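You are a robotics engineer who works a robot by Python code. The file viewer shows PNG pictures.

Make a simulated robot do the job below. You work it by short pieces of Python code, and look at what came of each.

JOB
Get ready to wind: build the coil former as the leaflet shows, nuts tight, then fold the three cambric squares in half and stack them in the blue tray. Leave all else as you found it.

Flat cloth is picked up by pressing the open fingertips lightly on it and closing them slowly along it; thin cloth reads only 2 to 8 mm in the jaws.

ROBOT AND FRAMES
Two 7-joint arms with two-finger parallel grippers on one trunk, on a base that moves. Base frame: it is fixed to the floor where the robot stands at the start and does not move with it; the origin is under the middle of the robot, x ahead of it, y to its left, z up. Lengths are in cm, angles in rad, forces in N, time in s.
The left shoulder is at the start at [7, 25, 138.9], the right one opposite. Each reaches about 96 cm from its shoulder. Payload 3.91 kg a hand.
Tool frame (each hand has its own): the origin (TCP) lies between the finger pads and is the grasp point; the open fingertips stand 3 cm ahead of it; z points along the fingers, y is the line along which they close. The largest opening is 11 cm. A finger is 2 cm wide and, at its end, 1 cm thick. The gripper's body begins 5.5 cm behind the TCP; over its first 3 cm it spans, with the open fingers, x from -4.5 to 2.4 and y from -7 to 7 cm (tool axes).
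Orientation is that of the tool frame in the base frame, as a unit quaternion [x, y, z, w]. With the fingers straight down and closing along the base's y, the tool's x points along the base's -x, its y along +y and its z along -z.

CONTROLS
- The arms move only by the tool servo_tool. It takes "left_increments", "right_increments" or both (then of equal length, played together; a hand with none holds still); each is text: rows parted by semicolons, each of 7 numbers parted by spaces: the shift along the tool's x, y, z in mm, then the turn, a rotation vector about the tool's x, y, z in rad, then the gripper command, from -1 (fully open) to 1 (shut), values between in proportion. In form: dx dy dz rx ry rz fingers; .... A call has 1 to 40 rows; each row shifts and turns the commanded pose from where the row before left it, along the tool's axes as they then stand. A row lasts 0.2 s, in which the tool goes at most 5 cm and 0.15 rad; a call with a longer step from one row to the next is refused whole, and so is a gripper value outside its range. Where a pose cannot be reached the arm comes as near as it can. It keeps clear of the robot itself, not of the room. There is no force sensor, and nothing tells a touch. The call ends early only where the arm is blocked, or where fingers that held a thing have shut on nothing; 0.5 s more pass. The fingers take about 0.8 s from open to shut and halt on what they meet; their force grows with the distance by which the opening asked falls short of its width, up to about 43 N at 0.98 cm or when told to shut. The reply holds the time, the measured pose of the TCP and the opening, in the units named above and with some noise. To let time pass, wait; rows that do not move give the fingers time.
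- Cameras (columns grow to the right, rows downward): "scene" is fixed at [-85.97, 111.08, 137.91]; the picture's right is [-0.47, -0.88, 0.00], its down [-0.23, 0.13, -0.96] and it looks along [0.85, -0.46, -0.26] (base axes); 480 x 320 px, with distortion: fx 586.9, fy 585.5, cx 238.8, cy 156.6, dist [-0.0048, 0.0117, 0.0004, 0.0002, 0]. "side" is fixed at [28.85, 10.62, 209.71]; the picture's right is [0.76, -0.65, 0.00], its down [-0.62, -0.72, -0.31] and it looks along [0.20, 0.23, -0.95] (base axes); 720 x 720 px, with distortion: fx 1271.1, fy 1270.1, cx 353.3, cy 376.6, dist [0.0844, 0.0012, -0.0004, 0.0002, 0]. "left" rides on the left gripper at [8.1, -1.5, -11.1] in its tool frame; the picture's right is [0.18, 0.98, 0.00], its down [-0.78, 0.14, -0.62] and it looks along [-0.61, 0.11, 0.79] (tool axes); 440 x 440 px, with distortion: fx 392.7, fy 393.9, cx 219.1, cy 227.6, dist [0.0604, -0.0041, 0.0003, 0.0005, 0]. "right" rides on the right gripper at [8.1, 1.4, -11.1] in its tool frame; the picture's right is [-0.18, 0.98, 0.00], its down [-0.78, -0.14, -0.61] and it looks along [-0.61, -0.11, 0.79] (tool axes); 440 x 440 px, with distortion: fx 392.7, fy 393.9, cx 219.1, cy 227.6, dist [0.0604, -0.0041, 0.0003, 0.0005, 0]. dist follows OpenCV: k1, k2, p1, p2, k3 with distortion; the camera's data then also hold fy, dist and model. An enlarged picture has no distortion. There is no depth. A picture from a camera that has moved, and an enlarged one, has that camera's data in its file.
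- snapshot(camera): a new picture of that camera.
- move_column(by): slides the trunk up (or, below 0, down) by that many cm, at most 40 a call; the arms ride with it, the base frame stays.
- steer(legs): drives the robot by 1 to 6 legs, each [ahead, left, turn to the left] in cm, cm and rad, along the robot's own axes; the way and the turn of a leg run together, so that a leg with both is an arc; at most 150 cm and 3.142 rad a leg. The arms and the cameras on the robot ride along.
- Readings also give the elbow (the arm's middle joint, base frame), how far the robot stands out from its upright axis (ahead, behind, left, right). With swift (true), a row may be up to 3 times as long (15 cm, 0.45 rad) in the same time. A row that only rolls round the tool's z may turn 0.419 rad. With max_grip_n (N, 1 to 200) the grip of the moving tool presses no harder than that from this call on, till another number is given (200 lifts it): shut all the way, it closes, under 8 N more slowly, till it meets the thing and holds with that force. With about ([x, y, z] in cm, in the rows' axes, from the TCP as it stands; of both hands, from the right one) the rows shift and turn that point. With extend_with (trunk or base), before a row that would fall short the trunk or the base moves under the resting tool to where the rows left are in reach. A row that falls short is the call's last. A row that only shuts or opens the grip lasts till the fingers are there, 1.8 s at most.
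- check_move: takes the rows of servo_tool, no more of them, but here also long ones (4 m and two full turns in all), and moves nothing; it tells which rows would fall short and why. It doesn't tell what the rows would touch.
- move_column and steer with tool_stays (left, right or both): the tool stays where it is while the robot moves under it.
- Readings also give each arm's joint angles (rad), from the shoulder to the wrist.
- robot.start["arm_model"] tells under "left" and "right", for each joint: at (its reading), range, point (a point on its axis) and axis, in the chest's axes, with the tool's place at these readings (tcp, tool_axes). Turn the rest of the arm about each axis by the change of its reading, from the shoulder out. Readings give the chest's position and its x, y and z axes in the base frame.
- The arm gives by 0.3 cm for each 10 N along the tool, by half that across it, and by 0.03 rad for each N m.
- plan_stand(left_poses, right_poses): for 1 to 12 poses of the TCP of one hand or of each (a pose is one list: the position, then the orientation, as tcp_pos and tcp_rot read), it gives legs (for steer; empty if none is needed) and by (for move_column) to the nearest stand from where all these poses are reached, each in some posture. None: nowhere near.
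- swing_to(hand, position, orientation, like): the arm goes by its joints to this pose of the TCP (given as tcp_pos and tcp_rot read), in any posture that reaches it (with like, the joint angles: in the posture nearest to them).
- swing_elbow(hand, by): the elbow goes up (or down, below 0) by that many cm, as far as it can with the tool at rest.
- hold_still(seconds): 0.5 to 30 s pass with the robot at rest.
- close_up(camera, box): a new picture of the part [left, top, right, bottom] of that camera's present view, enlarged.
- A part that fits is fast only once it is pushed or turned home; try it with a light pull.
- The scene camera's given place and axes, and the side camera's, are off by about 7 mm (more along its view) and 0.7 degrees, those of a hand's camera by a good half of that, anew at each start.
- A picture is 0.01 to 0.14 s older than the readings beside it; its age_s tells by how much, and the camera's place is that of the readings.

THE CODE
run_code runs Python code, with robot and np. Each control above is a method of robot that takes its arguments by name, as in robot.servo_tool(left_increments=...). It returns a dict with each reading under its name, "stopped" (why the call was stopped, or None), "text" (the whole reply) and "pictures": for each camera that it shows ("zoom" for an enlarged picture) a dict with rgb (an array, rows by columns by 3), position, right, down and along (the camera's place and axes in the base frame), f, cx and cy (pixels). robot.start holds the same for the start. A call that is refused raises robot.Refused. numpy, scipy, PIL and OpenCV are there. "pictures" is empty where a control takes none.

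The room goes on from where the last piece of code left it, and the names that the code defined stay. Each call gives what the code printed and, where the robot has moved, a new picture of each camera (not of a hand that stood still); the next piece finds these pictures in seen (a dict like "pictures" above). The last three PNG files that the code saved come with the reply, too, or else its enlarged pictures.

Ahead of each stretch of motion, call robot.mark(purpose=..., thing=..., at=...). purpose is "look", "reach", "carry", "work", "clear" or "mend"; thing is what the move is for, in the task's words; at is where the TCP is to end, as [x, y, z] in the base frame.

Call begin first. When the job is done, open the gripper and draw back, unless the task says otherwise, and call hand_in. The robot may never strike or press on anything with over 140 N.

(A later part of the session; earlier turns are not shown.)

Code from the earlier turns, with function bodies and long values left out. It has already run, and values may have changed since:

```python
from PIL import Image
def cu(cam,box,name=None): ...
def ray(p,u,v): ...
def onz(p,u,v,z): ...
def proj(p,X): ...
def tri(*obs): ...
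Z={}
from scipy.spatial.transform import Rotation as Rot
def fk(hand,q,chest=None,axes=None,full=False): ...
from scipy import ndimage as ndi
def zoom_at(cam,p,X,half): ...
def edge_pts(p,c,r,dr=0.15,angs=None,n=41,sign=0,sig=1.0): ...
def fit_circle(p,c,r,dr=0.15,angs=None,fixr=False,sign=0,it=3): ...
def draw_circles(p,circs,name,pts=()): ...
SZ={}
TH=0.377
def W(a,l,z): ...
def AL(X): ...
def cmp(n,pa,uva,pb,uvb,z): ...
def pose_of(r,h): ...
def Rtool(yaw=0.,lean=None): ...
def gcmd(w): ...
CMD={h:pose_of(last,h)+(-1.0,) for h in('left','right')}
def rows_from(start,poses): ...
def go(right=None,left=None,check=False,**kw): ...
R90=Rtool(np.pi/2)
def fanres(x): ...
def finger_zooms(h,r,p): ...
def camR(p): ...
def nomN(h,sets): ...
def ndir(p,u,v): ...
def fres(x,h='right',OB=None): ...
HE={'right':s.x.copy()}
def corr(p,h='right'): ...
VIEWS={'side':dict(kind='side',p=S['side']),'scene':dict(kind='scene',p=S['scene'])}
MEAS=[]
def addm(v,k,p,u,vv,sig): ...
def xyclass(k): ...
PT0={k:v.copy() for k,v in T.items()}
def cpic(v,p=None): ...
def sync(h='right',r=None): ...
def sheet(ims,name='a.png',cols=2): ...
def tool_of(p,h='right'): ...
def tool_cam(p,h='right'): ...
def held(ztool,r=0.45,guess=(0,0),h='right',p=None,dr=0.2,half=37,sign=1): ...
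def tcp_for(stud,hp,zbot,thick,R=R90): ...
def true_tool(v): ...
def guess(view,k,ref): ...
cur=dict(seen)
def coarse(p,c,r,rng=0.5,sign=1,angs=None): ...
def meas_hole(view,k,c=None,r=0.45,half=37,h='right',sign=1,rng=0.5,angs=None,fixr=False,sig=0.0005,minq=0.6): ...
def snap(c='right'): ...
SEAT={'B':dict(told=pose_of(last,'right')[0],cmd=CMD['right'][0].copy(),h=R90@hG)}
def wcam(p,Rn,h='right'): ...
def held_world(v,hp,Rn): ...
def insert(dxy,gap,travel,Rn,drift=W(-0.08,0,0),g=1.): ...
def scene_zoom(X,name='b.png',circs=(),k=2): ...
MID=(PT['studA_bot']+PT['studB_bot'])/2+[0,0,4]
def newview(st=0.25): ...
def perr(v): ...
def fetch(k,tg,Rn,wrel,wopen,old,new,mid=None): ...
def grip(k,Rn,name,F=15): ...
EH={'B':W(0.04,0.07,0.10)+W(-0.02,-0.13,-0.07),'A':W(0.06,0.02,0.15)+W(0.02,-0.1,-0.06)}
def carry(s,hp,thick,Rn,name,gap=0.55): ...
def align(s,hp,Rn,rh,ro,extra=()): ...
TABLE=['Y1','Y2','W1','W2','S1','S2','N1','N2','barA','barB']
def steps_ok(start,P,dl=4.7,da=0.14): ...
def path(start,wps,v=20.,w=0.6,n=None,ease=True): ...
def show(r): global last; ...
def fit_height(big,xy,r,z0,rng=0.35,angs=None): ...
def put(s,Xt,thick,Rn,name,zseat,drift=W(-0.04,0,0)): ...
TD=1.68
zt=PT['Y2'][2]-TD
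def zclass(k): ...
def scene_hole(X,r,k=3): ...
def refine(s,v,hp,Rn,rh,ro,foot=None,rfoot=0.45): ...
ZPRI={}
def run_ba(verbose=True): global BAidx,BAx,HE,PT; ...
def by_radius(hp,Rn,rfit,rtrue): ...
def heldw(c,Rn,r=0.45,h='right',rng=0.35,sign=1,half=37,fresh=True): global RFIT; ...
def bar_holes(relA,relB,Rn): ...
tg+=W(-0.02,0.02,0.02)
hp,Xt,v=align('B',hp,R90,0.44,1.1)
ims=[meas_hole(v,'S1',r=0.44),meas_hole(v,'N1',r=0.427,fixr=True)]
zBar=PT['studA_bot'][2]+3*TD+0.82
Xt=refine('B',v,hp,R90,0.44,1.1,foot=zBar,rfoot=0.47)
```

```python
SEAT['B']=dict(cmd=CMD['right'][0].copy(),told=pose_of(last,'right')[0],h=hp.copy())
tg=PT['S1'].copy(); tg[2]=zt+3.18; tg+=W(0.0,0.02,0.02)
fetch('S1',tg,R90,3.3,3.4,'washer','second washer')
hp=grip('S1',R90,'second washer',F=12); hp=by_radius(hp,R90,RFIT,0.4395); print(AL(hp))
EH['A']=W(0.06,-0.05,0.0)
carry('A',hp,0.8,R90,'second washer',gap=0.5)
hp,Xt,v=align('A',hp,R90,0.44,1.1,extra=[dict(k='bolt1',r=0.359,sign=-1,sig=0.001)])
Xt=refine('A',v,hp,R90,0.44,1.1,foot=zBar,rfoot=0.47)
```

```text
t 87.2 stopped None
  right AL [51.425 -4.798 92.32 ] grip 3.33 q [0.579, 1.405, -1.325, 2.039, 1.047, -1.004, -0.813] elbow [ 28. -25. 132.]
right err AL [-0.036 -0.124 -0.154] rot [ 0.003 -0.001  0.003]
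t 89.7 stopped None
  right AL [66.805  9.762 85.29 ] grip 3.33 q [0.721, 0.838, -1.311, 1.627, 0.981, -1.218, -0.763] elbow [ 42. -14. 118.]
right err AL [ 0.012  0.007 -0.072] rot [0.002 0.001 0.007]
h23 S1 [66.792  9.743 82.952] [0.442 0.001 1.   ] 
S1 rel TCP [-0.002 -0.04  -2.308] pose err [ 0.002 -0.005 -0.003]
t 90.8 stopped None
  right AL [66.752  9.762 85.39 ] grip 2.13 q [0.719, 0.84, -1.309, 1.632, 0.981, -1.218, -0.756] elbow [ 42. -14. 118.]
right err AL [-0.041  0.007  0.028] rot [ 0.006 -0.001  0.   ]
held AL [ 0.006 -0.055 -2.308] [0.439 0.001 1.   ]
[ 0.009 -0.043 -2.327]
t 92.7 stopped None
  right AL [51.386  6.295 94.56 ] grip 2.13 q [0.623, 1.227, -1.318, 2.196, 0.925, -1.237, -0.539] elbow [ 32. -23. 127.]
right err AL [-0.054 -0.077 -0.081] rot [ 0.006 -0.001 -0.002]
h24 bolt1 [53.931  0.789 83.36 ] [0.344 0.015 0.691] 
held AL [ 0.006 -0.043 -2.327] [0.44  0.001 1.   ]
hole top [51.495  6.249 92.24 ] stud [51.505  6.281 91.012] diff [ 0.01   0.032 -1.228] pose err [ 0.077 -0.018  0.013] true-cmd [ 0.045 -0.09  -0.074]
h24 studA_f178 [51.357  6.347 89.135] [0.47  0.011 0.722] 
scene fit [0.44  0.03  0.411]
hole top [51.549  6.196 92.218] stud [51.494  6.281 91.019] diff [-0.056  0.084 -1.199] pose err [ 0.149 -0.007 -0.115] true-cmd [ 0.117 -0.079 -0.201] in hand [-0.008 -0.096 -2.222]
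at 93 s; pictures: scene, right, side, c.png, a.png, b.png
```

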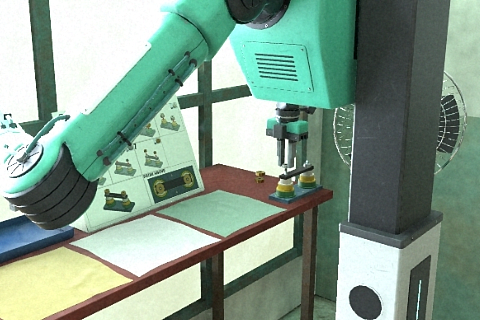

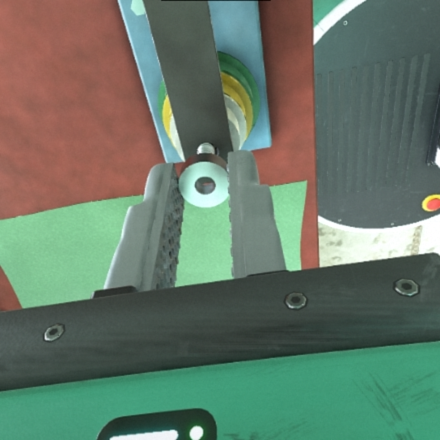

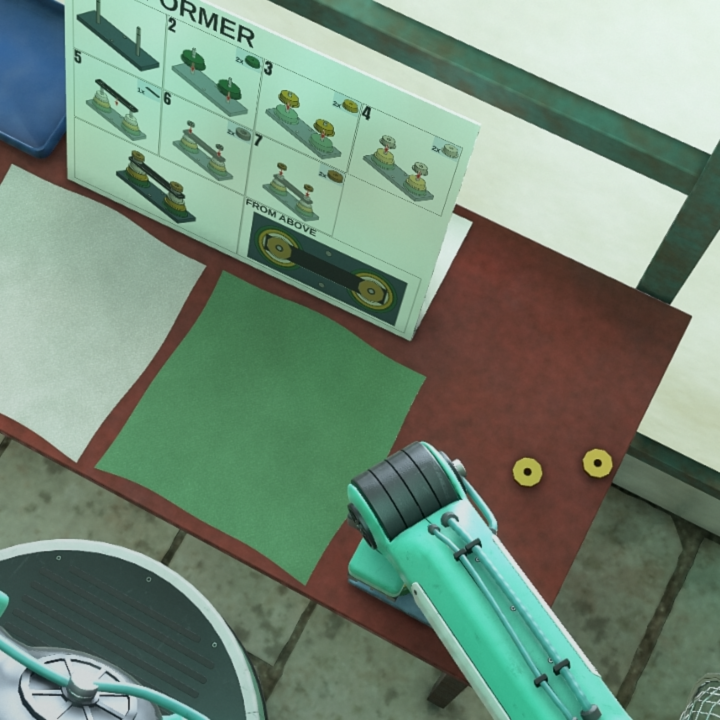

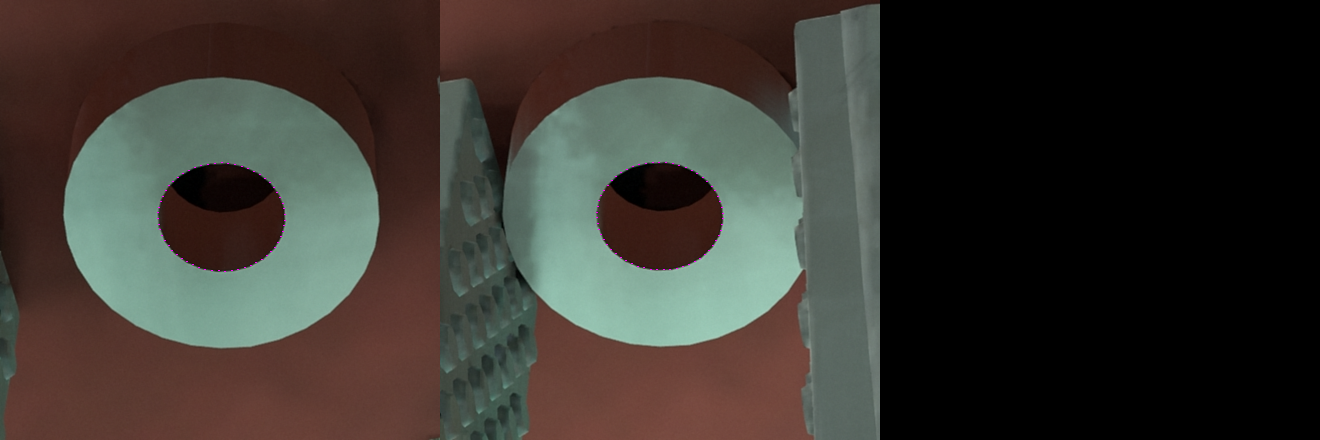

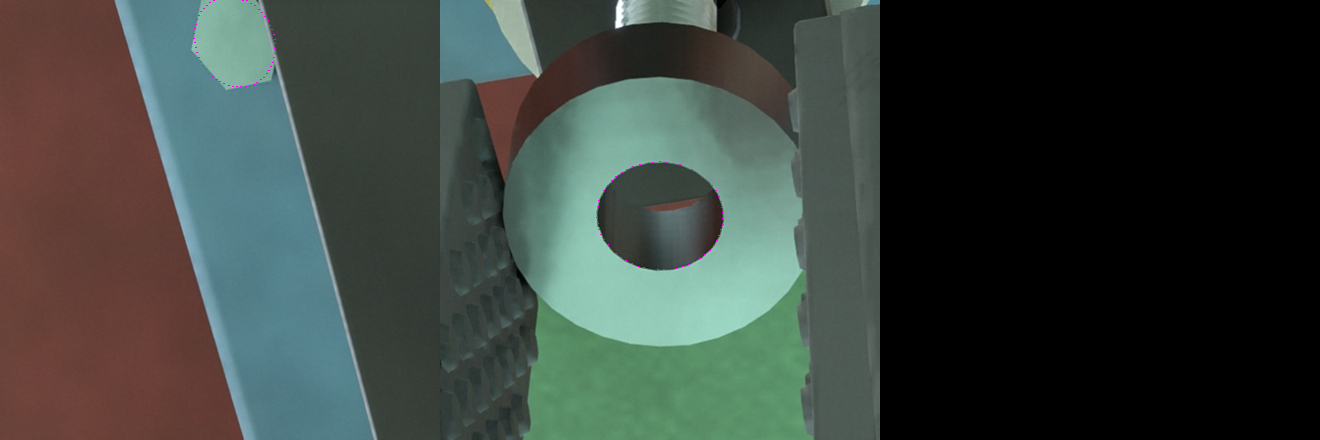

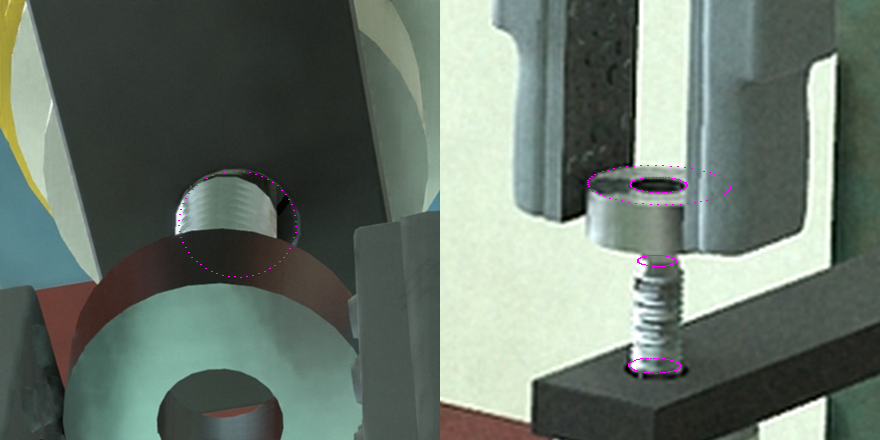

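```python
MEAS[:]=[m for m in MEAS if not m[1].endswith('_f178')]
def foot_thread(v,s):
    k='stud%s_thr'%s; z=PT['studA_top'][2]-1.8; PT0[k]=PT[k]=np.array([*PT['stud%s_top'%s][:2],z]); ZPRI[zclass(k)]=z-PT['studA_bot'][2]
    return meas_hole(v,k,r=0.39,sign=-1,fixr=True,rng=0.25,angs=TH+np.linspace(1.0*np.pi,2.0*np.pi,40),sig=0.0008,minq=0.5)
im=foot_thread(v,'A'); run_ba(False); Xt=PT['held'+v]; st=PT['studA_top']
print('diff',AL(st-Xt),'pose err',AL(perr(v)),'in hand',AL(Xt-true_tool(v)[0]),AL(hp))
big=scene_zoom(st,None,k=3); sheet([im,draw_circles(big,[(Xt,.44),(Xt,1.1),(st,0.3),(st-[0,0,1.7],0.4)],None).crop((500,220,940,660))],'b.png')
```

```text
h24 studA_thr [51.43   6.252 89.219] [0.39  0.005 0.975] 
diff [ 0.017 -0.008 -1.225] pose err [ 0.053 -0.011  0.066] in hand [ 0.02   0.007 -2.392] [ 0.006 -0.043 -2.327]
at 93 s; pictures: b.png
```

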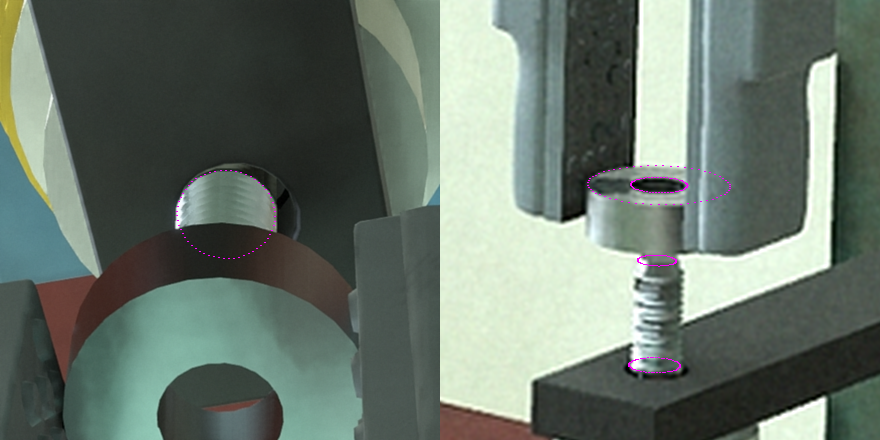

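```python
put('A',Xt,0.8,R90,'second washer',zBar-0.03,drift=W(0,0,0)); _=scene_zoom(MID+[0,0,2],k=2)
SEAT['A']=dict(cmd=CMD['right'][0].copy(),told=pose_of(last,'right')[0],h=hp.copy())
def flats(p,c,angs=None):
    """angle (table frame, mod 36 deg) of the flats' normal of a ten-sided nut"""
    if angs is None: angs=np.linspace(0,2*np.pi,240,endpoint=False)
    E=edge_pts(p,c,1.45,0.12,angs,sign=-1); th=np.arctan2(E[:,1]-c[1],E[:,0]-c[0])-TH; rr=np.hypot(E[:,0]-c[0],E[:,1]-c[1])
    phis=np.linspace(-np.pi/10,np.pi/10,145)
    def cost(ph):
        d=rr*np.cos((th-ph+np.pi/10)%(np.pi/5)-np.pi/10); return np.mean(np.minimum(np.abs(d-np.median(d)),0.03)),np.median(d)
    cs=[cost(ph) for ph in phis]; i=int(np.argmin([q[0] for q in cs])); return phis[i],cs[i]
NA={k:flats(cpic('side',SZ[k]),PT[k]) for k in('N1','N2')}; print(NA)
```

```text
t 93.9 stopped None
  right AL [51.427  6.29  92.38 ] grip 2.13 q [0.597, 1.199, -1.332, 2.15, 0.894, -1.206, -0.543] elbow [ 32. -22. 126.]
right err AL [-0.03  -0.074  0.003] rot [0.006 0.002 0.   ]
{'N1': (np.float64(-0.2879793265790644), (np.float64(0.0033345824565074816), np.float64(1.434507964620246))), 'N2': (np.float64(0.28361600344907856), (np.float64(0.0038429320588317466), np.float64(1.4341708885972628)))}
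at 94 s; pictures: scene, right, side, b.png
```

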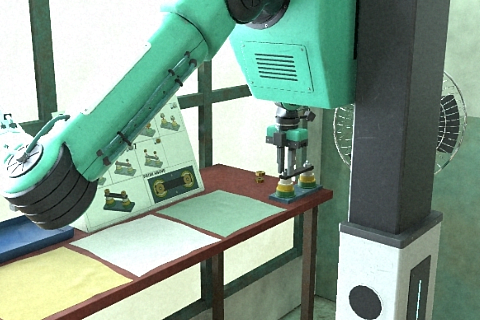

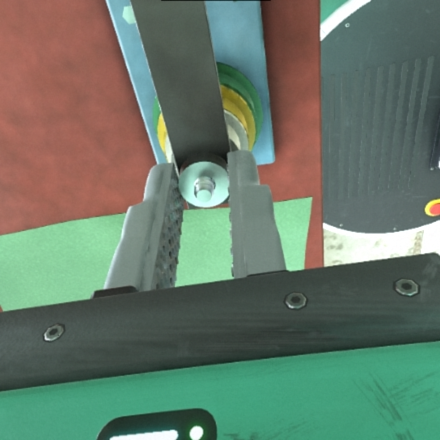

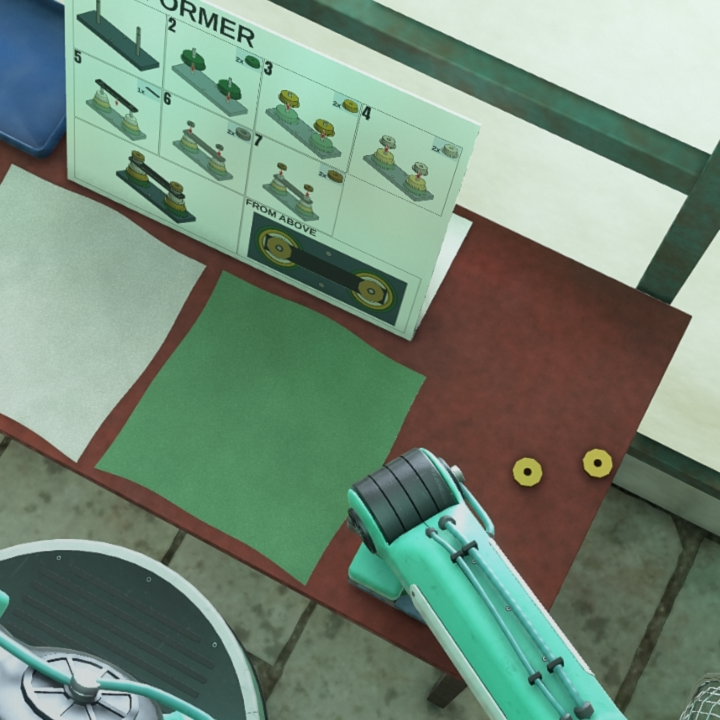

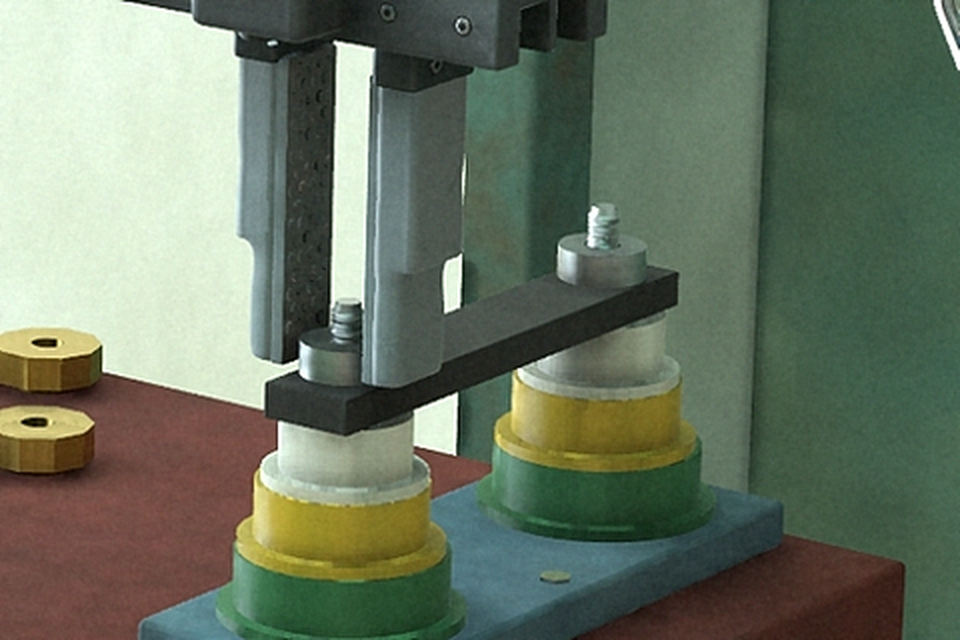

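```python
yN1=np.pi/2+NA['N1'][0]+2*np.pi/5; RN=Rtool(yN1); print(yN1-np.pi/2)
tg=PT['N1'].copy(); tg[2]=zt+3.2; tg+=W(-0.02,0.02,0.02)
fetch('N1',tg,RN,3.3,4.1,'second washer','nut',mid=Rtool(np.pi/2+0.2))
v=newview(0.2); ims=[meas_hole(v,'N1',r=0.43),meas_hole(v,'N2',r=0.43)]
for k in('bolt1','bolt2'): ims.append(meas_hole(v,k,r=0.359,sign=-1,sig=0.001))
run_ba(False); pt,Rt=true_tool(v); rel=PT['N1']-pt; print('rel',AL(rel),'in tool',RN.T@rel,'pose err',AL(perr(v))); sheet(ims)
Z['top1']=zoom_at('side',cpic('side'),MID,90); Image.fromarray(Z['top1']['rgb']).save('b.png')
```

```text
0.968657734856853
t 94.5 stopped None
  right AL [51.464  6.221 92.28 ] grip 3.33 q [0.597, 1.199, -1.332, 2.147, 0.895, -1.204, -0.545] elbow [ 32. -22. 126.]
right err AL [ 0.007 -0.143 -0.097] rot [0.006 0.002 0.   ]
t 97.5 stopped None
  right AL [66.433 -1.147 85.27 ] grip 4.13 q [0.766, 1.009, -1.381, 1.564, 1.127, -1.075, -1.922] elbow [ 39. -19. 123.]
right err AL [ 0.012  0.001 -0.112] rot [ 0.006 -0.001  0.001]
h25 N1 [66.483 -1.189 83.281] [0.431 0.001 1.   ] 
N2 out of view
bolt1 out of view
bolt2 out of view
rel [ 0.047 -0.005 -1.995] in tool [ 0.042 -0.023  1.995] pose err [-0.028  0.012  0.017]
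at 98 s; pictures: scene, right, side, a.png, b.png
```

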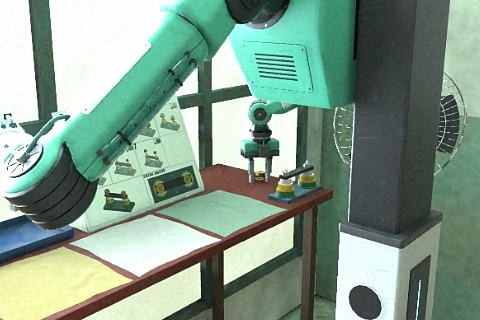

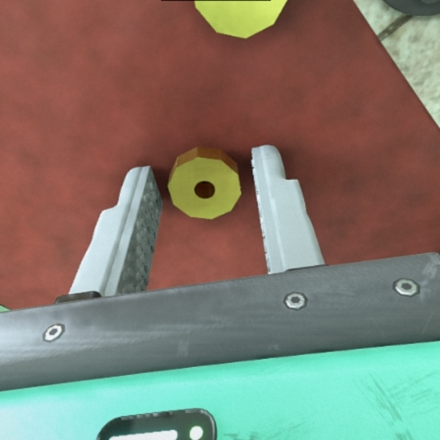

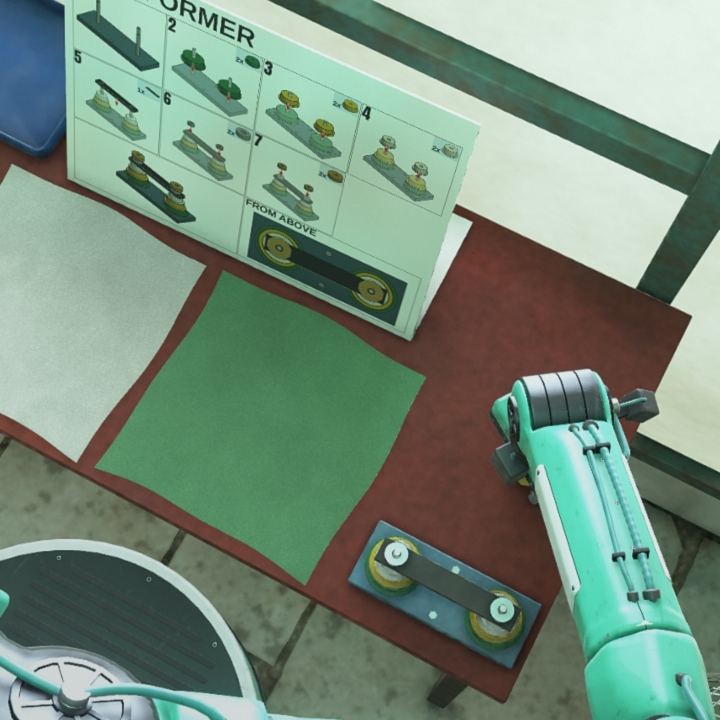

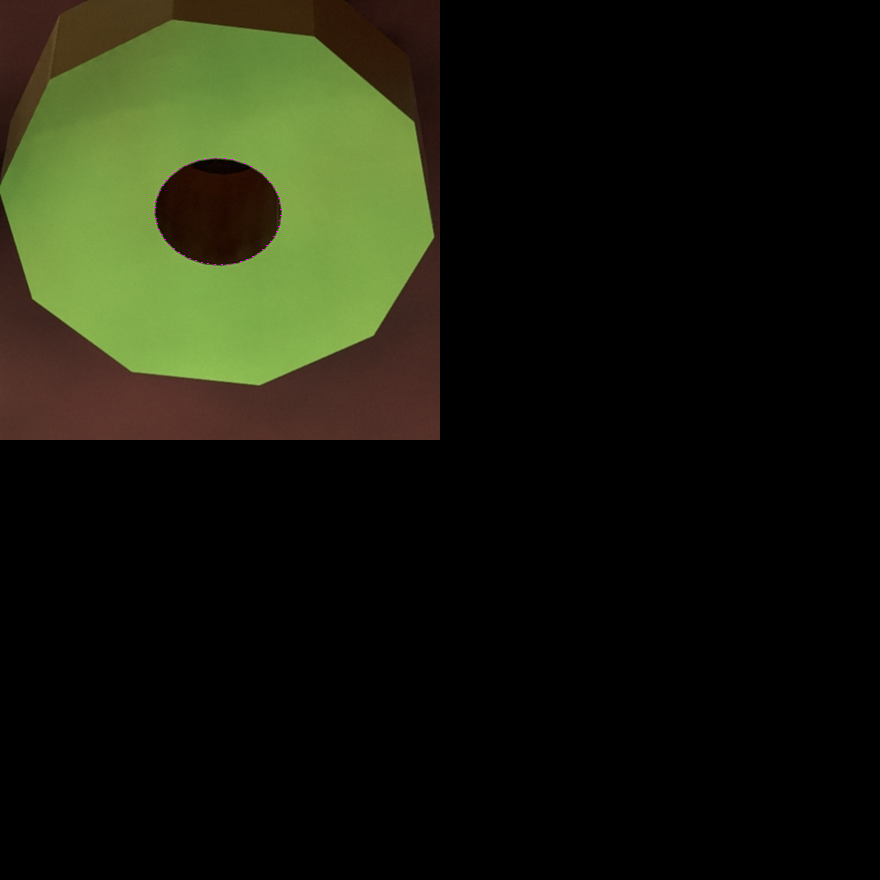

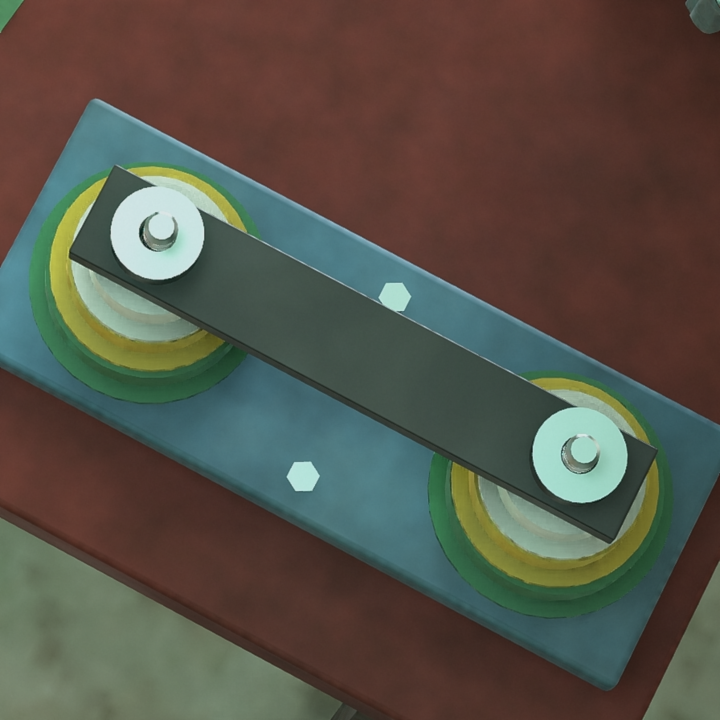

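```python
_zc2=zclass
def zclass(k): return 'wash' if k.startswith('wash') else _zc2(k)
zWash=zBar+0.8; ZPRI['wash']=zWash-PT['studA_bot'][2]
for s in 'AB':
    zp=cpic('side',zoom_at('side',cpic('side'),PT['stud%s_top'%s],60)); c=np.array([*PT['stud%s_top'%s][:2],zWash]); f=fit_circle(zp,c,1.1,0.12,sign=-1); print(s,AL(f[0]-c),f[1:])
    PT0['wash'+s]=PT['wash'+s]=f[0]; addm('side','wash'+s,zp,*proj(zp,f[0])[0],0.0001)
    Z['sideS'+s]=zp
robot.mark(purpose='reach',thing='nut',at=list(tg))
r=go(right=[(CMD['right'][0],RN,1.0)],max_grip_n=20); TABLE.remove('N1')
hp,im=heldw(rel,RN,0.43); hp=by_radius(hp,RN,RFIT,0.4295); print(AL(hp),RN.T@hp)
TN=PT['N1'][2]-zt; print('nut thick',TN)
yA=np.pi/2+2.27; RA=Rtool(yA); hpA=RA@RN.T@hp
hov=PT['studA_top']+[0,0,TN+0.5]-hpA-W(0.04,-0.07,0.0); p0=CMD['right'][0]
P=path(CMD['right'],[(p0+W(-0.2,0,3.0),Rtool(yN1+0.15),1.),(hov+W(4,-1.5,1.0),Rtool(yA-0.3),1.),(hov,RA,1.)],v=16,w=0.6)
print(len(P)); c=go(right=P,check=True); assert 'every row is in reach' in c['text']
robot.mark(purpose='carry',thing='nut',at=list(hov)); r=go(right=P); print(r['text'])
v=newview(); hpA,im=heldw(hpA,RA,0.43,fresh=False,rng=0.12)
pc=corr(cur['right']); zp=corr(zoom_at('right',pc,PT['washA']-[0,0,2],75))
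stA=PT['studA_top']
draw_circles(zp,[(PT['washA'],1.1)]+[([*stA[:2],PT['studA_bot'][2]+i*TD],rr) for i,rr in((1,2.6),(2,2.1),(3,1.6))],None).resize((880,880)).save('a.png')
Xt=held_world(v,hpA,RA) if 'cam' in VIEWS[v] else tool_of(cur['right'])[0]+hpA
big=scene_zoom(stA,None,k=3); draw_circles(big,[(Xt,1.5),(stA,0.3),(PT['washA'],1.1)],None).crop((400,200,1040,760)).save('b.png')
```

```text
A [0.005 0.073 0.   ] (np.float64(1.1032452362182872), 0.0023242220529031687, 1.0)
B [ 0.029 -0.012  0.   ] (np.float64(1.1033931454555792), 0.0020412762296823095, 1.0)
t 98.8 stopped None
  right AL [66.457 -1.167 85.29 ] grip 2.9 q [0.766, 1.007, -1.381, 1.566, 1.124, -1.08, -1.918] elbow [ 39. -19. 123.]
right err AL [ 0.036 -0.019 -0.092] rot [0.001 0.002 0.001]
held AL [ 0.003  0.04  -1.995] [0.431 0.001 1.   ]
[ 0.028  0.012 -1.938] [ 0.016 -0.026  1.938]
nut thick 1.1101460560909828
15
every row is in reach
t 102.2 stopped None
  right AL [51.464  6.275 94.53 ] grip 2.9 q [0.822, 1.234, -1.546, 2.192, 0.939, -1.18, -2.765] elbow [ 34. -23. 129.]
right err AL [-0.    -0.056 -0.014] rot [ 0.004  0.001 -0.001]
time_s: 102.2
left_tcp_pos: [26.42, 104.23, 100.24]
left_tcp_rot: [-0.183, 0.983, 0.001, 0.001]
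left_grip_width: 10.99
left_joint angles: [0.059, 0.883, -0.059, 1.85, 0.904, -1.756, 0.255]
left_elbow: [-9.99, 98.41, 113.69]
right_tcp_pos: [45.54, 24.78, 94.53]
right_tcp_rot: [0.859, 0.512, 0.0, -0.002]
right_grip_width: 2.9
right_joint angles: [0.822, 1.234, -1.546, 2.192, 0.939, -1.18, -2.765]
right_elbow: [39.82, -8.79, 128.69]
right joints allow a turn about the tool's z of: [5.934, -0.175]
trunk travel left (down, up): [-82.4, 11.6]
robot x, y, heading: [0.51, 42.38, 0.371]
stands out: [51.0, 29.0, 64.0, 69.0]
chest position: [0.72, 42.64, 138.89]
chest axes: [[0.9321, 0.3621, -0.0023], [-0.3621, 0.9321, -0.0001], [0.0021, 0.001, 1.0]]
held AL [ 0.004  0.013 -1.938] [0.431 0.001 1.   ]
at 102 s; pictures: scene, right, side, a.png, b.png
```

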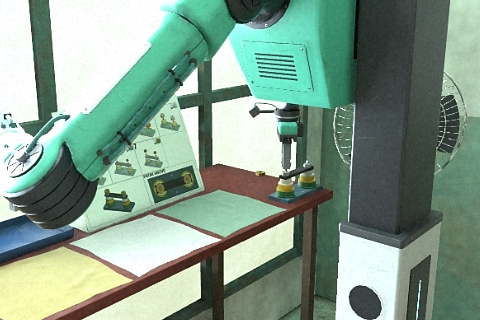

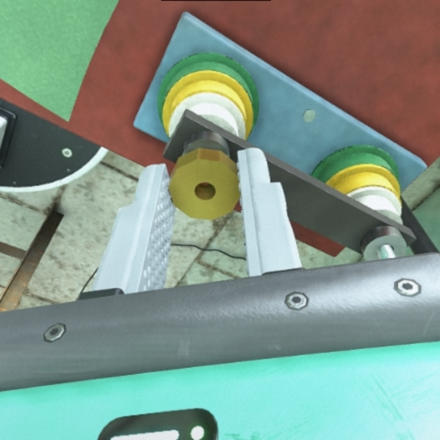

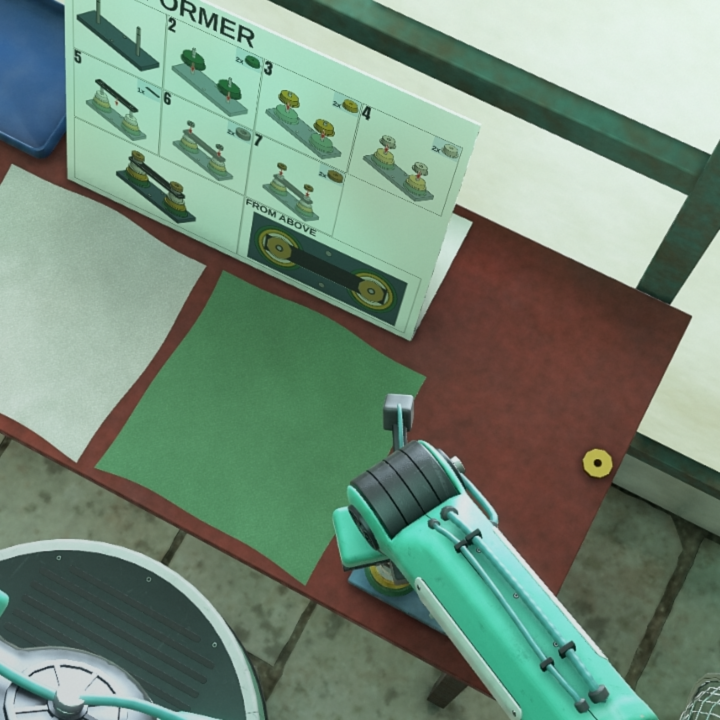

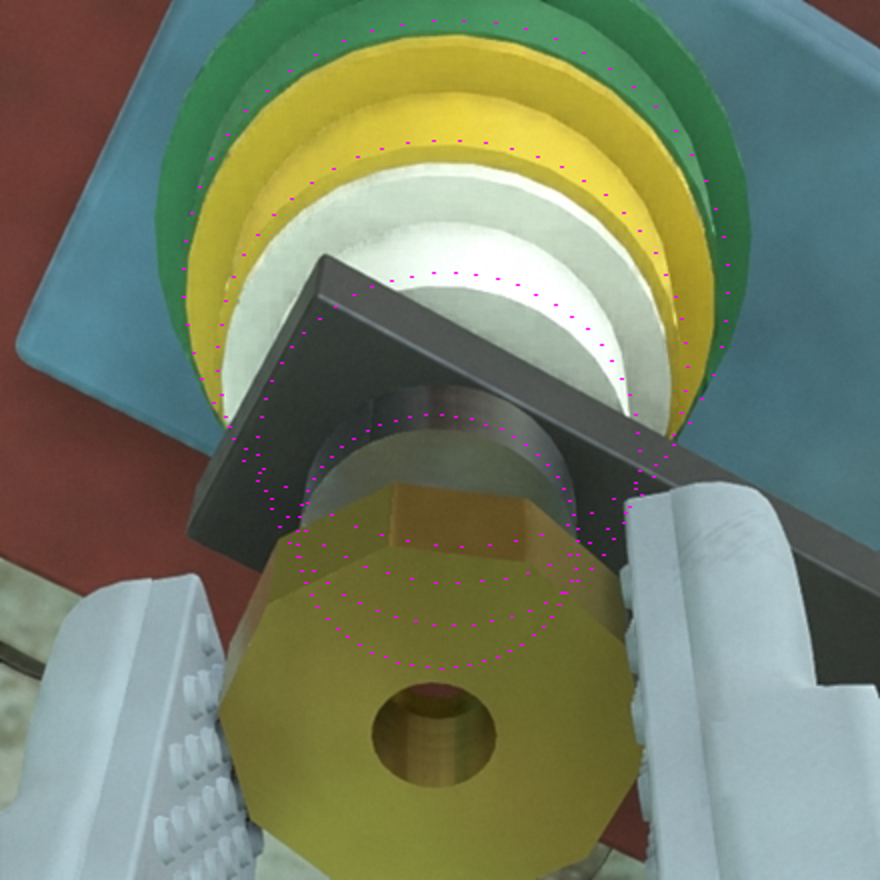

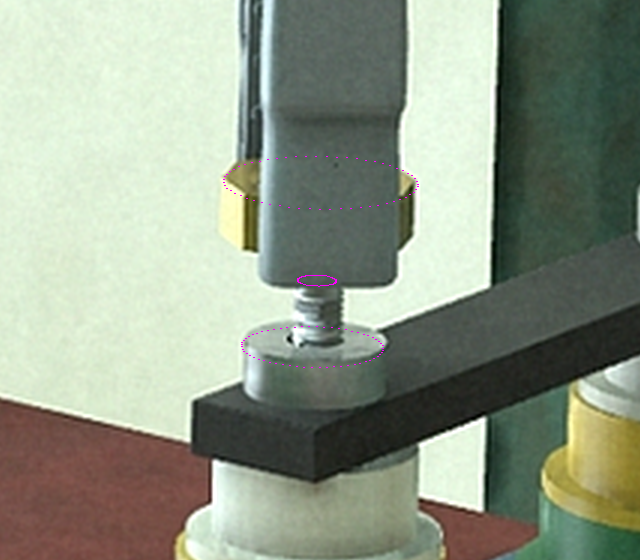

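```python
def cam_arc(yaw,half=0.3*np.pi,n=36): return TH+np.pi+yaw+np.linspace(-half,half,n)
ims=[meas_hole(v,'washA',r=1.1,sign=0,fixr=True,rng=0.25,angs=cam_arc(yA),sig=0.0008,half=45),meas_hole(v,'washB',r=1.1,sign=0,fixr=True,rng=0.25,angs=cam_arc(yA-0.5,0.5*np.pi),sig=0.001),meas_hole(v,'bolt1',r=0.359,sign=-1,sig=0.001)]
k='held'+v; run_ba(False); PT0[k]=held_world(v,hpA,RA); pw=wcam(VIEWS[v]['p'],RA); addm(v,k,pw,*proj(pw,hpA)[0],0.0004)
addm('scene',k,big,400+317.5,200+182.5,0.0003)
run_ba(False); Xt=PT[k]; print('diff',AL(PT['studA_top']-Xt),'pose err',AL(perr(v)),'in hand',AL(Xt-true_tool(v)[0]),AL(hpA),'HE',HE['right']); sheet(ims,cols=3)
```

```text
h26 washA [51.412  6.314 89.935] [1.1   0.001 0.917] 
h26 washB [51.429 -4.768 89.935] [1.1   0.002 0.889] 
h26 bolt1 [53.957  0.781 83.337] [0.36  0.009 0.756] 
diff [-0.026 -0.039 -1.575] pose err [0.061 0.012 0.001] in hand [ 0.004  0.018 -1.939] [ 0.004  0.013 -1.938] HE [ 0.381  0.531 -0.586  0.003  0.006  0.004  0.083  0.994]
at 102 s; pictures: a.png
```

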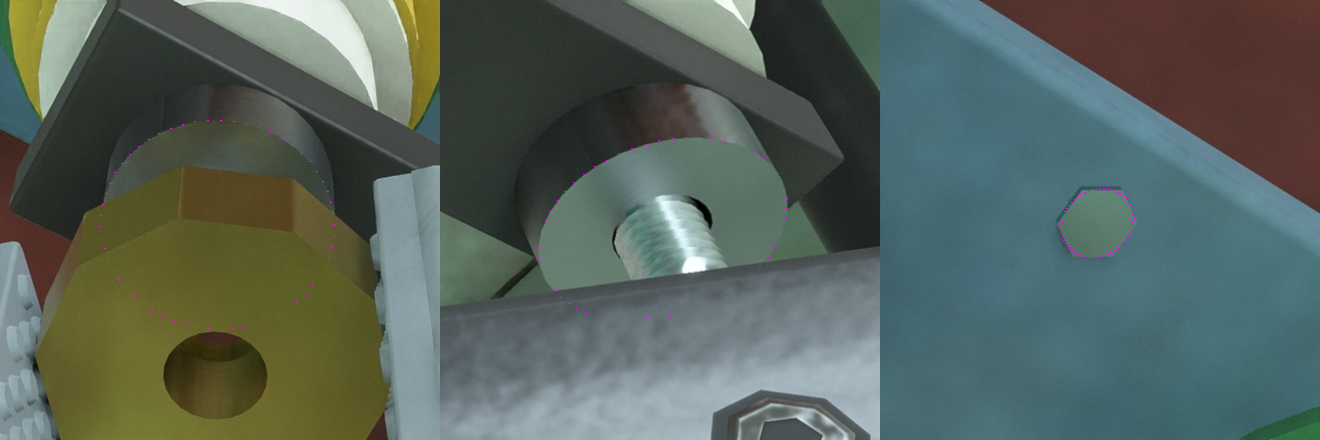

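```python
p0=CMD['right'][0]; d=W(-0.026,-0.039,0); z0_told=pose_of(last,'right')[0][2]
P=[(p0+d-[0,0,z],RA,1.) for z in(0.3,0.6,0.85)]
robot.mark(purpose='carry',thing='nut',at=list(P[-1][0])); r=go(right=P)
def nut_view(s,Rn,name='a.png',hpn=None):
    p=snap(); pw=wcam(p,Rn); zp=zoom_at('right',pw,Rn@np.array([0,0,2.1]),50)
    big=scene_zoom(PT['stud%s_top'%s],None,k=3); sheet([Image.fromarray(zp['rgb']),Image.fromarray(big['rgb']).crop((500,260,940,700))],name); return big
print('sank',z0_told-pose_of(r,'right')[0][2]); hq,_=heldw(hpA,RA,0.43,rng=0.12); _=nut_view('A',RA)
```

```text
t 103.1 stopped None
  right AL [51.409  6.189 93.68 ] grip 2.94 q [0.808, 1.225, -1.552, 2.175, 0.925, -1.164, -2.763] elbow [ 34. -23. 128.]
right err AL [-0.03  -0.102 -0.014] rot [ 0.004  0.001 -0.003]
sank 0.8499999999999943
held AL [ 0.029  0.038 -1.938] [0.432 0.002 0.833]
at 103 s; pictures: scene, right, side, a.png
```

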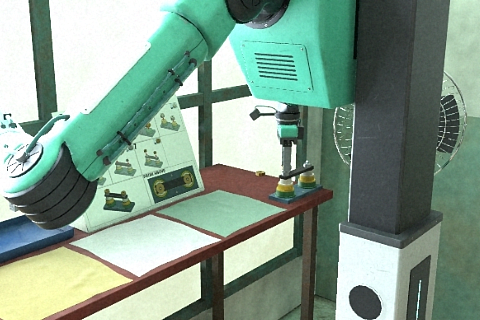

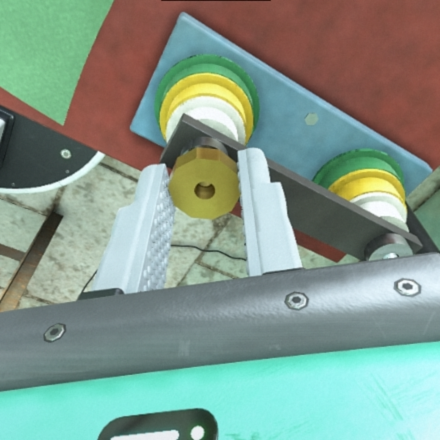

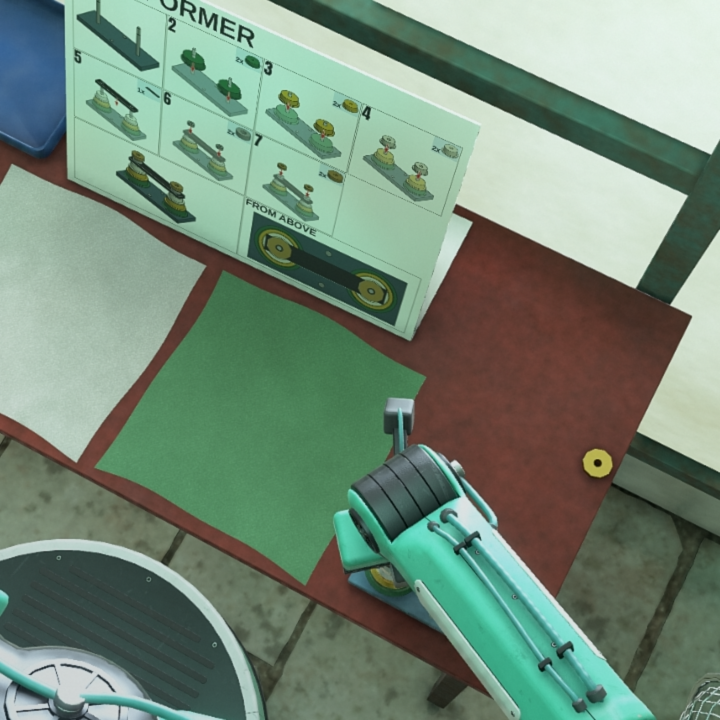

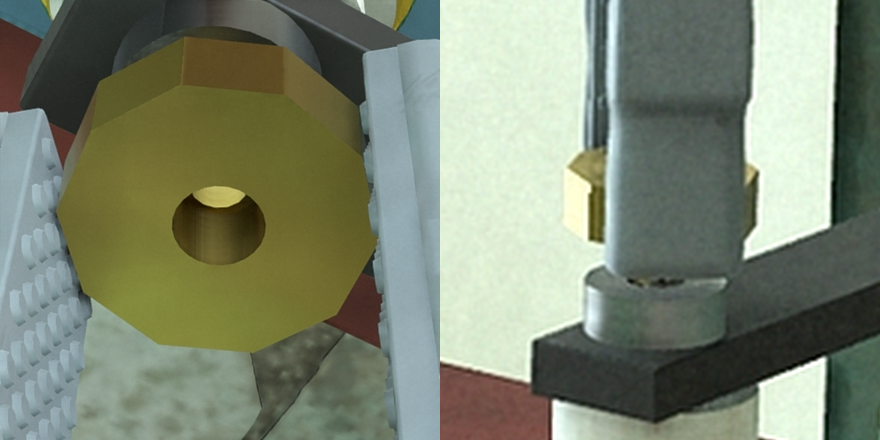

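```python
def roll(p,y0,y1,g,step=0.405):
    n=int(np.ceil(abs(y1-y0)/step-1e-6)); return [(p,Rtool(y0+(y1-y0)*(i+1)/n),g) for i in range(n)]
def rows_from(start,poses):
    p,R=start[0],start[1]; out=[]
    for p1,R1,g in poses:
        d=R.T@(p1-p)*10; w=Rot.from_matrix(R.T@R1).as_rotvec()
        d=np.where(np.abs(d)<5e-4,0.,d); w=np.where(np.abs(w)<5e-6,0.,w)
        out.append('%.3f %.3f %.3f %.5f %.5f %.5f %.4f'%(*d,*w,g)); p,R=p1,R1
    return '; '.join(out)
STROKE=9*np.pi/5
def nut_z(s,big=None):
    """height of the nut's top from the scene camera's silhouette is read by eye; here from the hand camera"""
    Rn=CMD['right'][1]; h_,_=heldw(Rn@np.array([0,0,1.94]),Rn,0.43,rng=0.2); h_=by_radius(h_,Rn,RFIT,0.4305); return h_
p1=CMD['right'][0]+W(0.015,0.015,-0.15)
P=[(p1,Rtool(yA-0.12),1.)]+roll(p1,yA-0.12,yA-STROKE,1.)
robot.mark(purpose='work',thing='nut',at=list(p1)); r=go(right=P,max_grip_n=25)
print([l for l in r['text'].split('\n') if 'allow' in l]); Rn=CMD['right'][1]
h_=nut_z('A'); print('in tool',Rn.T@h_,'top z',pose_of(r,'right')[0][2]+h_[2]); _=nut_view('A',Rn)
```

```text
t 106.6 stopped None
  right AL [51.394  6.26  93.54 ] grip 2.9 q [0.209, 1.133, -0.846, 2.175, 0.86, -1.365, 2.717] elbow [ 28. -21. 121.]
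right err AL [-0.06  -0.047 -0.004] rot [ 0.005 -0.002  0.004]
["right joints allow a turn about the tool's z of: [1.571, -5.934]"]
held AL [ 0.072  0.182 -1.94 ] [0.422 0.035 0.333]
in tool [ 0.022 -0.015  2.222] top z 91.31841629300489
at 107 s; pictures: scene, right, side, a.png
```

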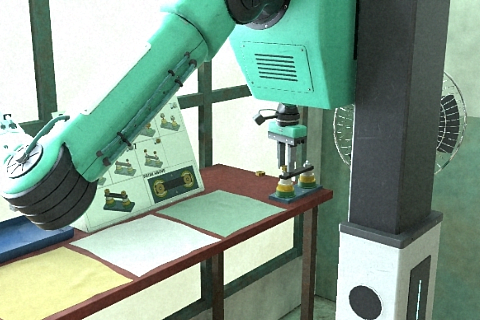

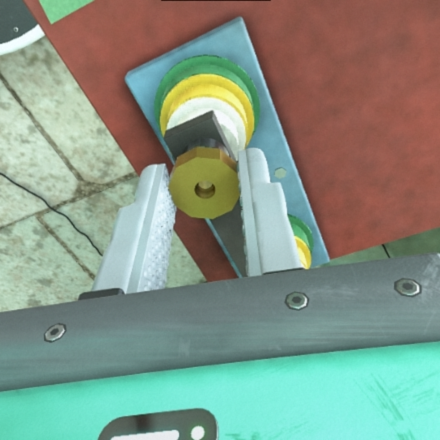

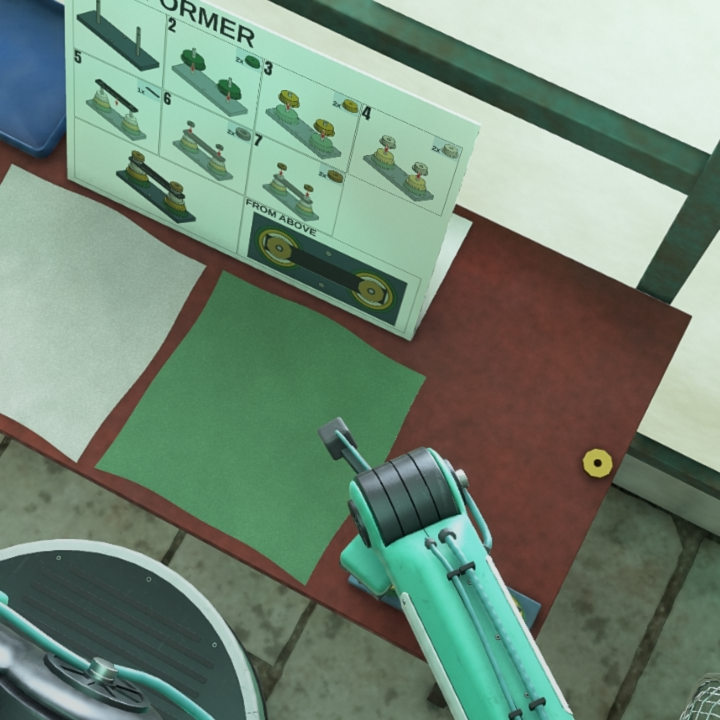

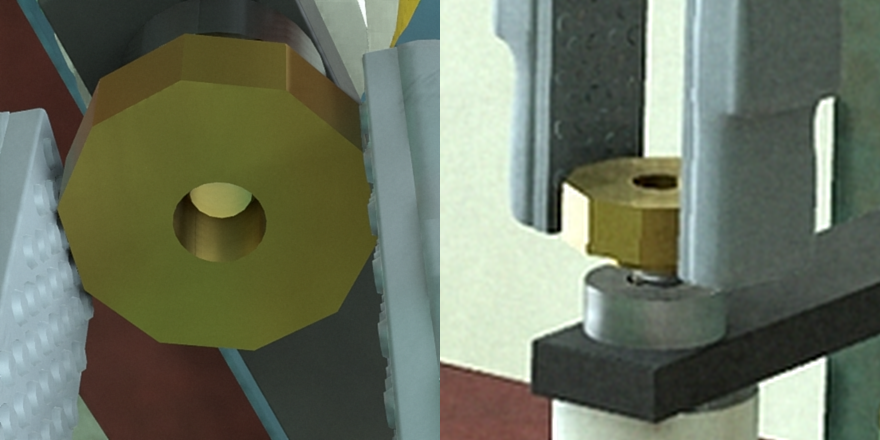

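```python
def nut_height(s,Rn):
    """stud tip's depth under the nut's top, from the hand camera; and the nut's top over the stud tip, from the scene camera"""
    p=snap(); zp=wcam(zoom_at('right',wcam(p,Rn),Rn@np.array([0,0,2.1]),45),Rn)
    c=Rn@np.array([0,0,1.97]); ya=np.arctan2(AL(Rn[:,0])[1],AL(Rn[:,0])[0])
    an=TH+ya+np.pi+np.linspace(-0.6*np.pi,0.6*np.pi,50)
    c=coarse(zp,c,0.43,0.25,1,an); f=fit_circle(zp,c,0.43,0.07,angs=an,sign=1,fixr=True)
    ph=flats(zp,f[0],TH+ya+np.pi+np.linspace(-0.35*np.pi,0.35*np.pi,120))
    rel=(ph[0]-(ya+np.pi/2)+np.pi/10)%(np.pi/5)-np.pi/10
    st=PT['stud%s_top'%s]; big=scene_zoom(st,None,k=3); img=ndi.gaussian_filter(big['rgb'].astype(float).sum(2),1.0)
    zs=np.arange(-0.2,1.0,0.01); a=np.linspace(0,2*np.pi,40); u=np.stack([np.cos(a),np.sin(a),0*a],1); u=u[(u@np.array(big['right']))<0.5]
    sc=[]
    for z in zs:
        i_=proj(big,st+[0,0,z]+0.33*u); o_=proj(big,st+[0,0,z]+0.6*u)
        sc.append(np.mean(ndi.map_coordinates(img,o_.T[::-1],order=1)-ndi.map_coordinates(img,i_.T[::-1],order=1)))
    z=zs[int(np.argmax(sc))]
    print('hole in tool',Rn.T@f[0],np.round(f[2:],3),'flats vs fingers %.3f'%rel,'apothem %.3f'%ph[1][1],'| nut top over stud tip %.2f'%z)
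    sheet([draw_circles(zp,[f[:2]],None),draw_circles(big,[(st+[0,0,z],0.43)],None).crop((500,260,940,700))],'a.png'); return z,rel
z1,_=nut_height('A',Rn)
def stroke(y0,dz,ret=STROKE,fwd=STROKE,F=25,wopen=3.8,dxy=np.zeros(3),name='nut'):
    p0=CMD['right'][0]; p1=p0+dxy-[0,0,dz]; g=gcmd(wopen); y1=y0+ret
    P=[(p0,Rtool(y0),g),(p1,Rtool(y0+0.14),g)]+roll(p1,y0+0.14,y1,g,0.41)+[(p1,Rtool(y1),1.)]+roll(p1,y1,y1-fwd,1.)
    robot.mark(purpose='work',thing=name,at=list(p1)); r=go(right=P,max_grip_n=F); return y1-fwd,r
yaw=yA-STROKE
yaw,r=stroke(yaw,0.2); z2,_=nut_height('A',CMD['right'][1])
```

```text
hole in tool [ 0.061 -0.002  1.97 ] [0.003 0.74 ] flats vs fingers 0.025 apothem 1.428 | nut top over stud tip 0.63
t 114.0 stopped None
  right AL [51.403  6.256 93.18 ] grip 2.9 q [0.201, 1.129, -0.843, 2.169, 0.855, -1.358, 2.716] elbow [ 28. -21. 121.]
right err AL [-0.051 -0.051 -0.164] rot [ 0.008 -0.003  0.001]
hole in tool [-0.1   -0.032  1.97 ] [0.008 0.68 ] flats vs fingers 0.025 apothem 1.448 | nut top over stud tip 0.52
at 114 s; pictures: scene, right, side, a.png
```

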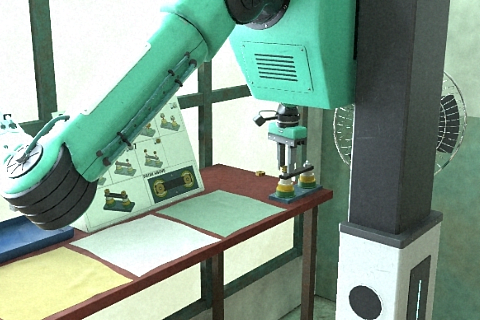

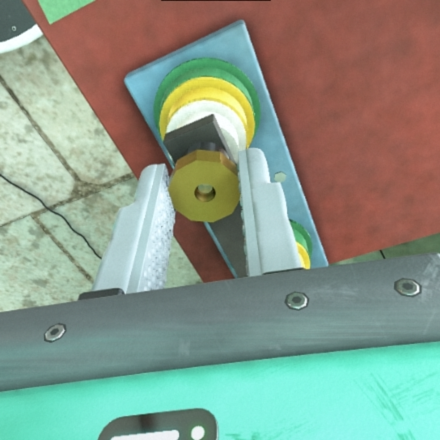

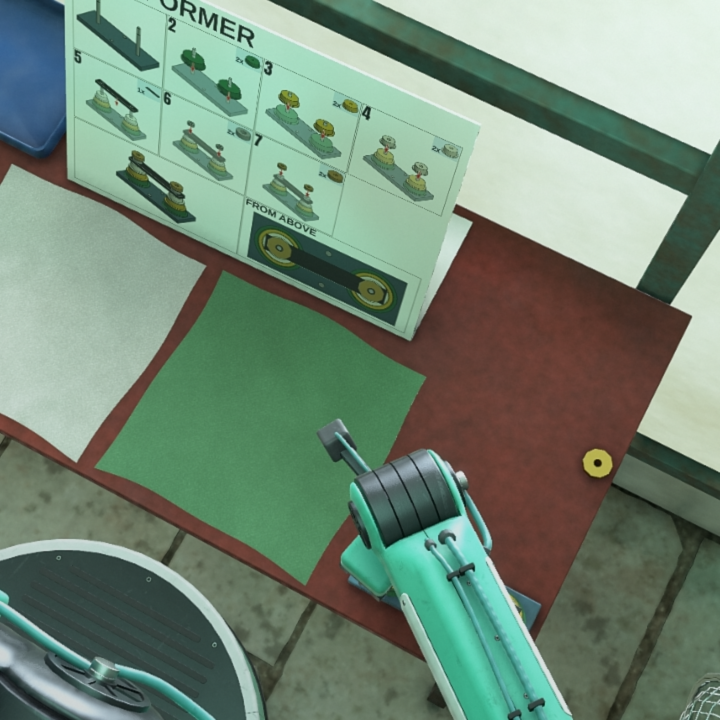

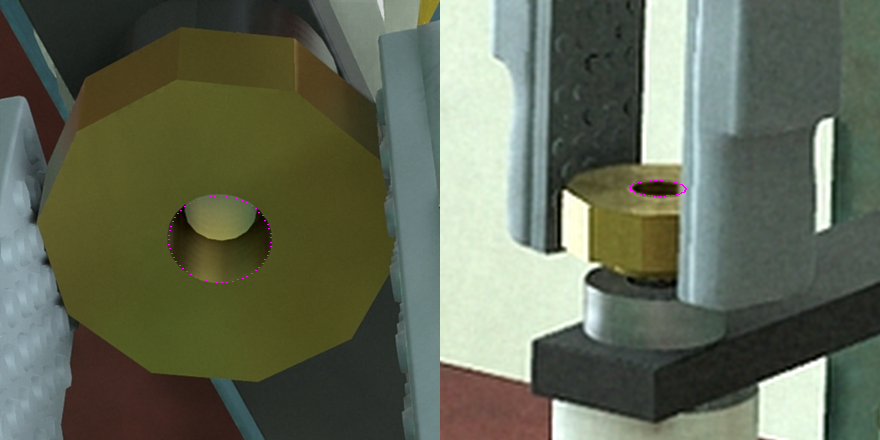

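```python
for i in range(3):
    yaw,r=stroke(yaw,0.07); assert not r['stopped']
    z,rel=nut_height('A',CMD['right'][1])
    if abs(rel)>0.1: break
```

```text
t 121.7 stopped None
  right AL [51.406  6.319 93.04 ] grip 2.9 q [0.208, 1.129, -0.853, 2.166, 0.853, -1.354, 2.716] elbow [ 28. -21. 121.]
right err AL [-0.047  0.013 -0.234] rot [ 0.006 -0.004  0.004]
hole in tool [-0.133 -0.032  1.97 ] [0.013 0.72 ] flats vs fingers 0.021 apothem 1.479 | nut top over stud tip 0.41
t 129.8 stopped None
  right AL [51.408  6.297 92.97 ] grip 2.9 q [0.204, 1.127, -0.852, 2.162, 0.853, -1.353, 2.719] elbow [ 28. -21. 121.]
right err AL [-0.045 -0.01  -0.234] rot [ 0.008 -0.003 -0.002]
hole in tool [-0.105 -0.028  1.97 ] [0.007 0.78 ] flats vs fingers 0.012 apothem 1.447 | nut top over stud tip 0.29
t 137.4 stopped None
  right AL [51.364  6.132 93.1  ] grip 2.8 q [0.227, 1.136, -0.876, 2.166, 0.855, -1.354, 2.716] elbow [ 28. -21. 121.]
right err AL [-0.089 -0.175 -0.034] rot [ 0.003 -0.001  0.011]
hole in tool [ 0.151 -0.008  1.97 ] [0.004 0.8  ] flats vs fingers -0.276 apothem 1.433 | nut top over stud tip 0.26
at 137 s; pictures: scene, side, a.png
```

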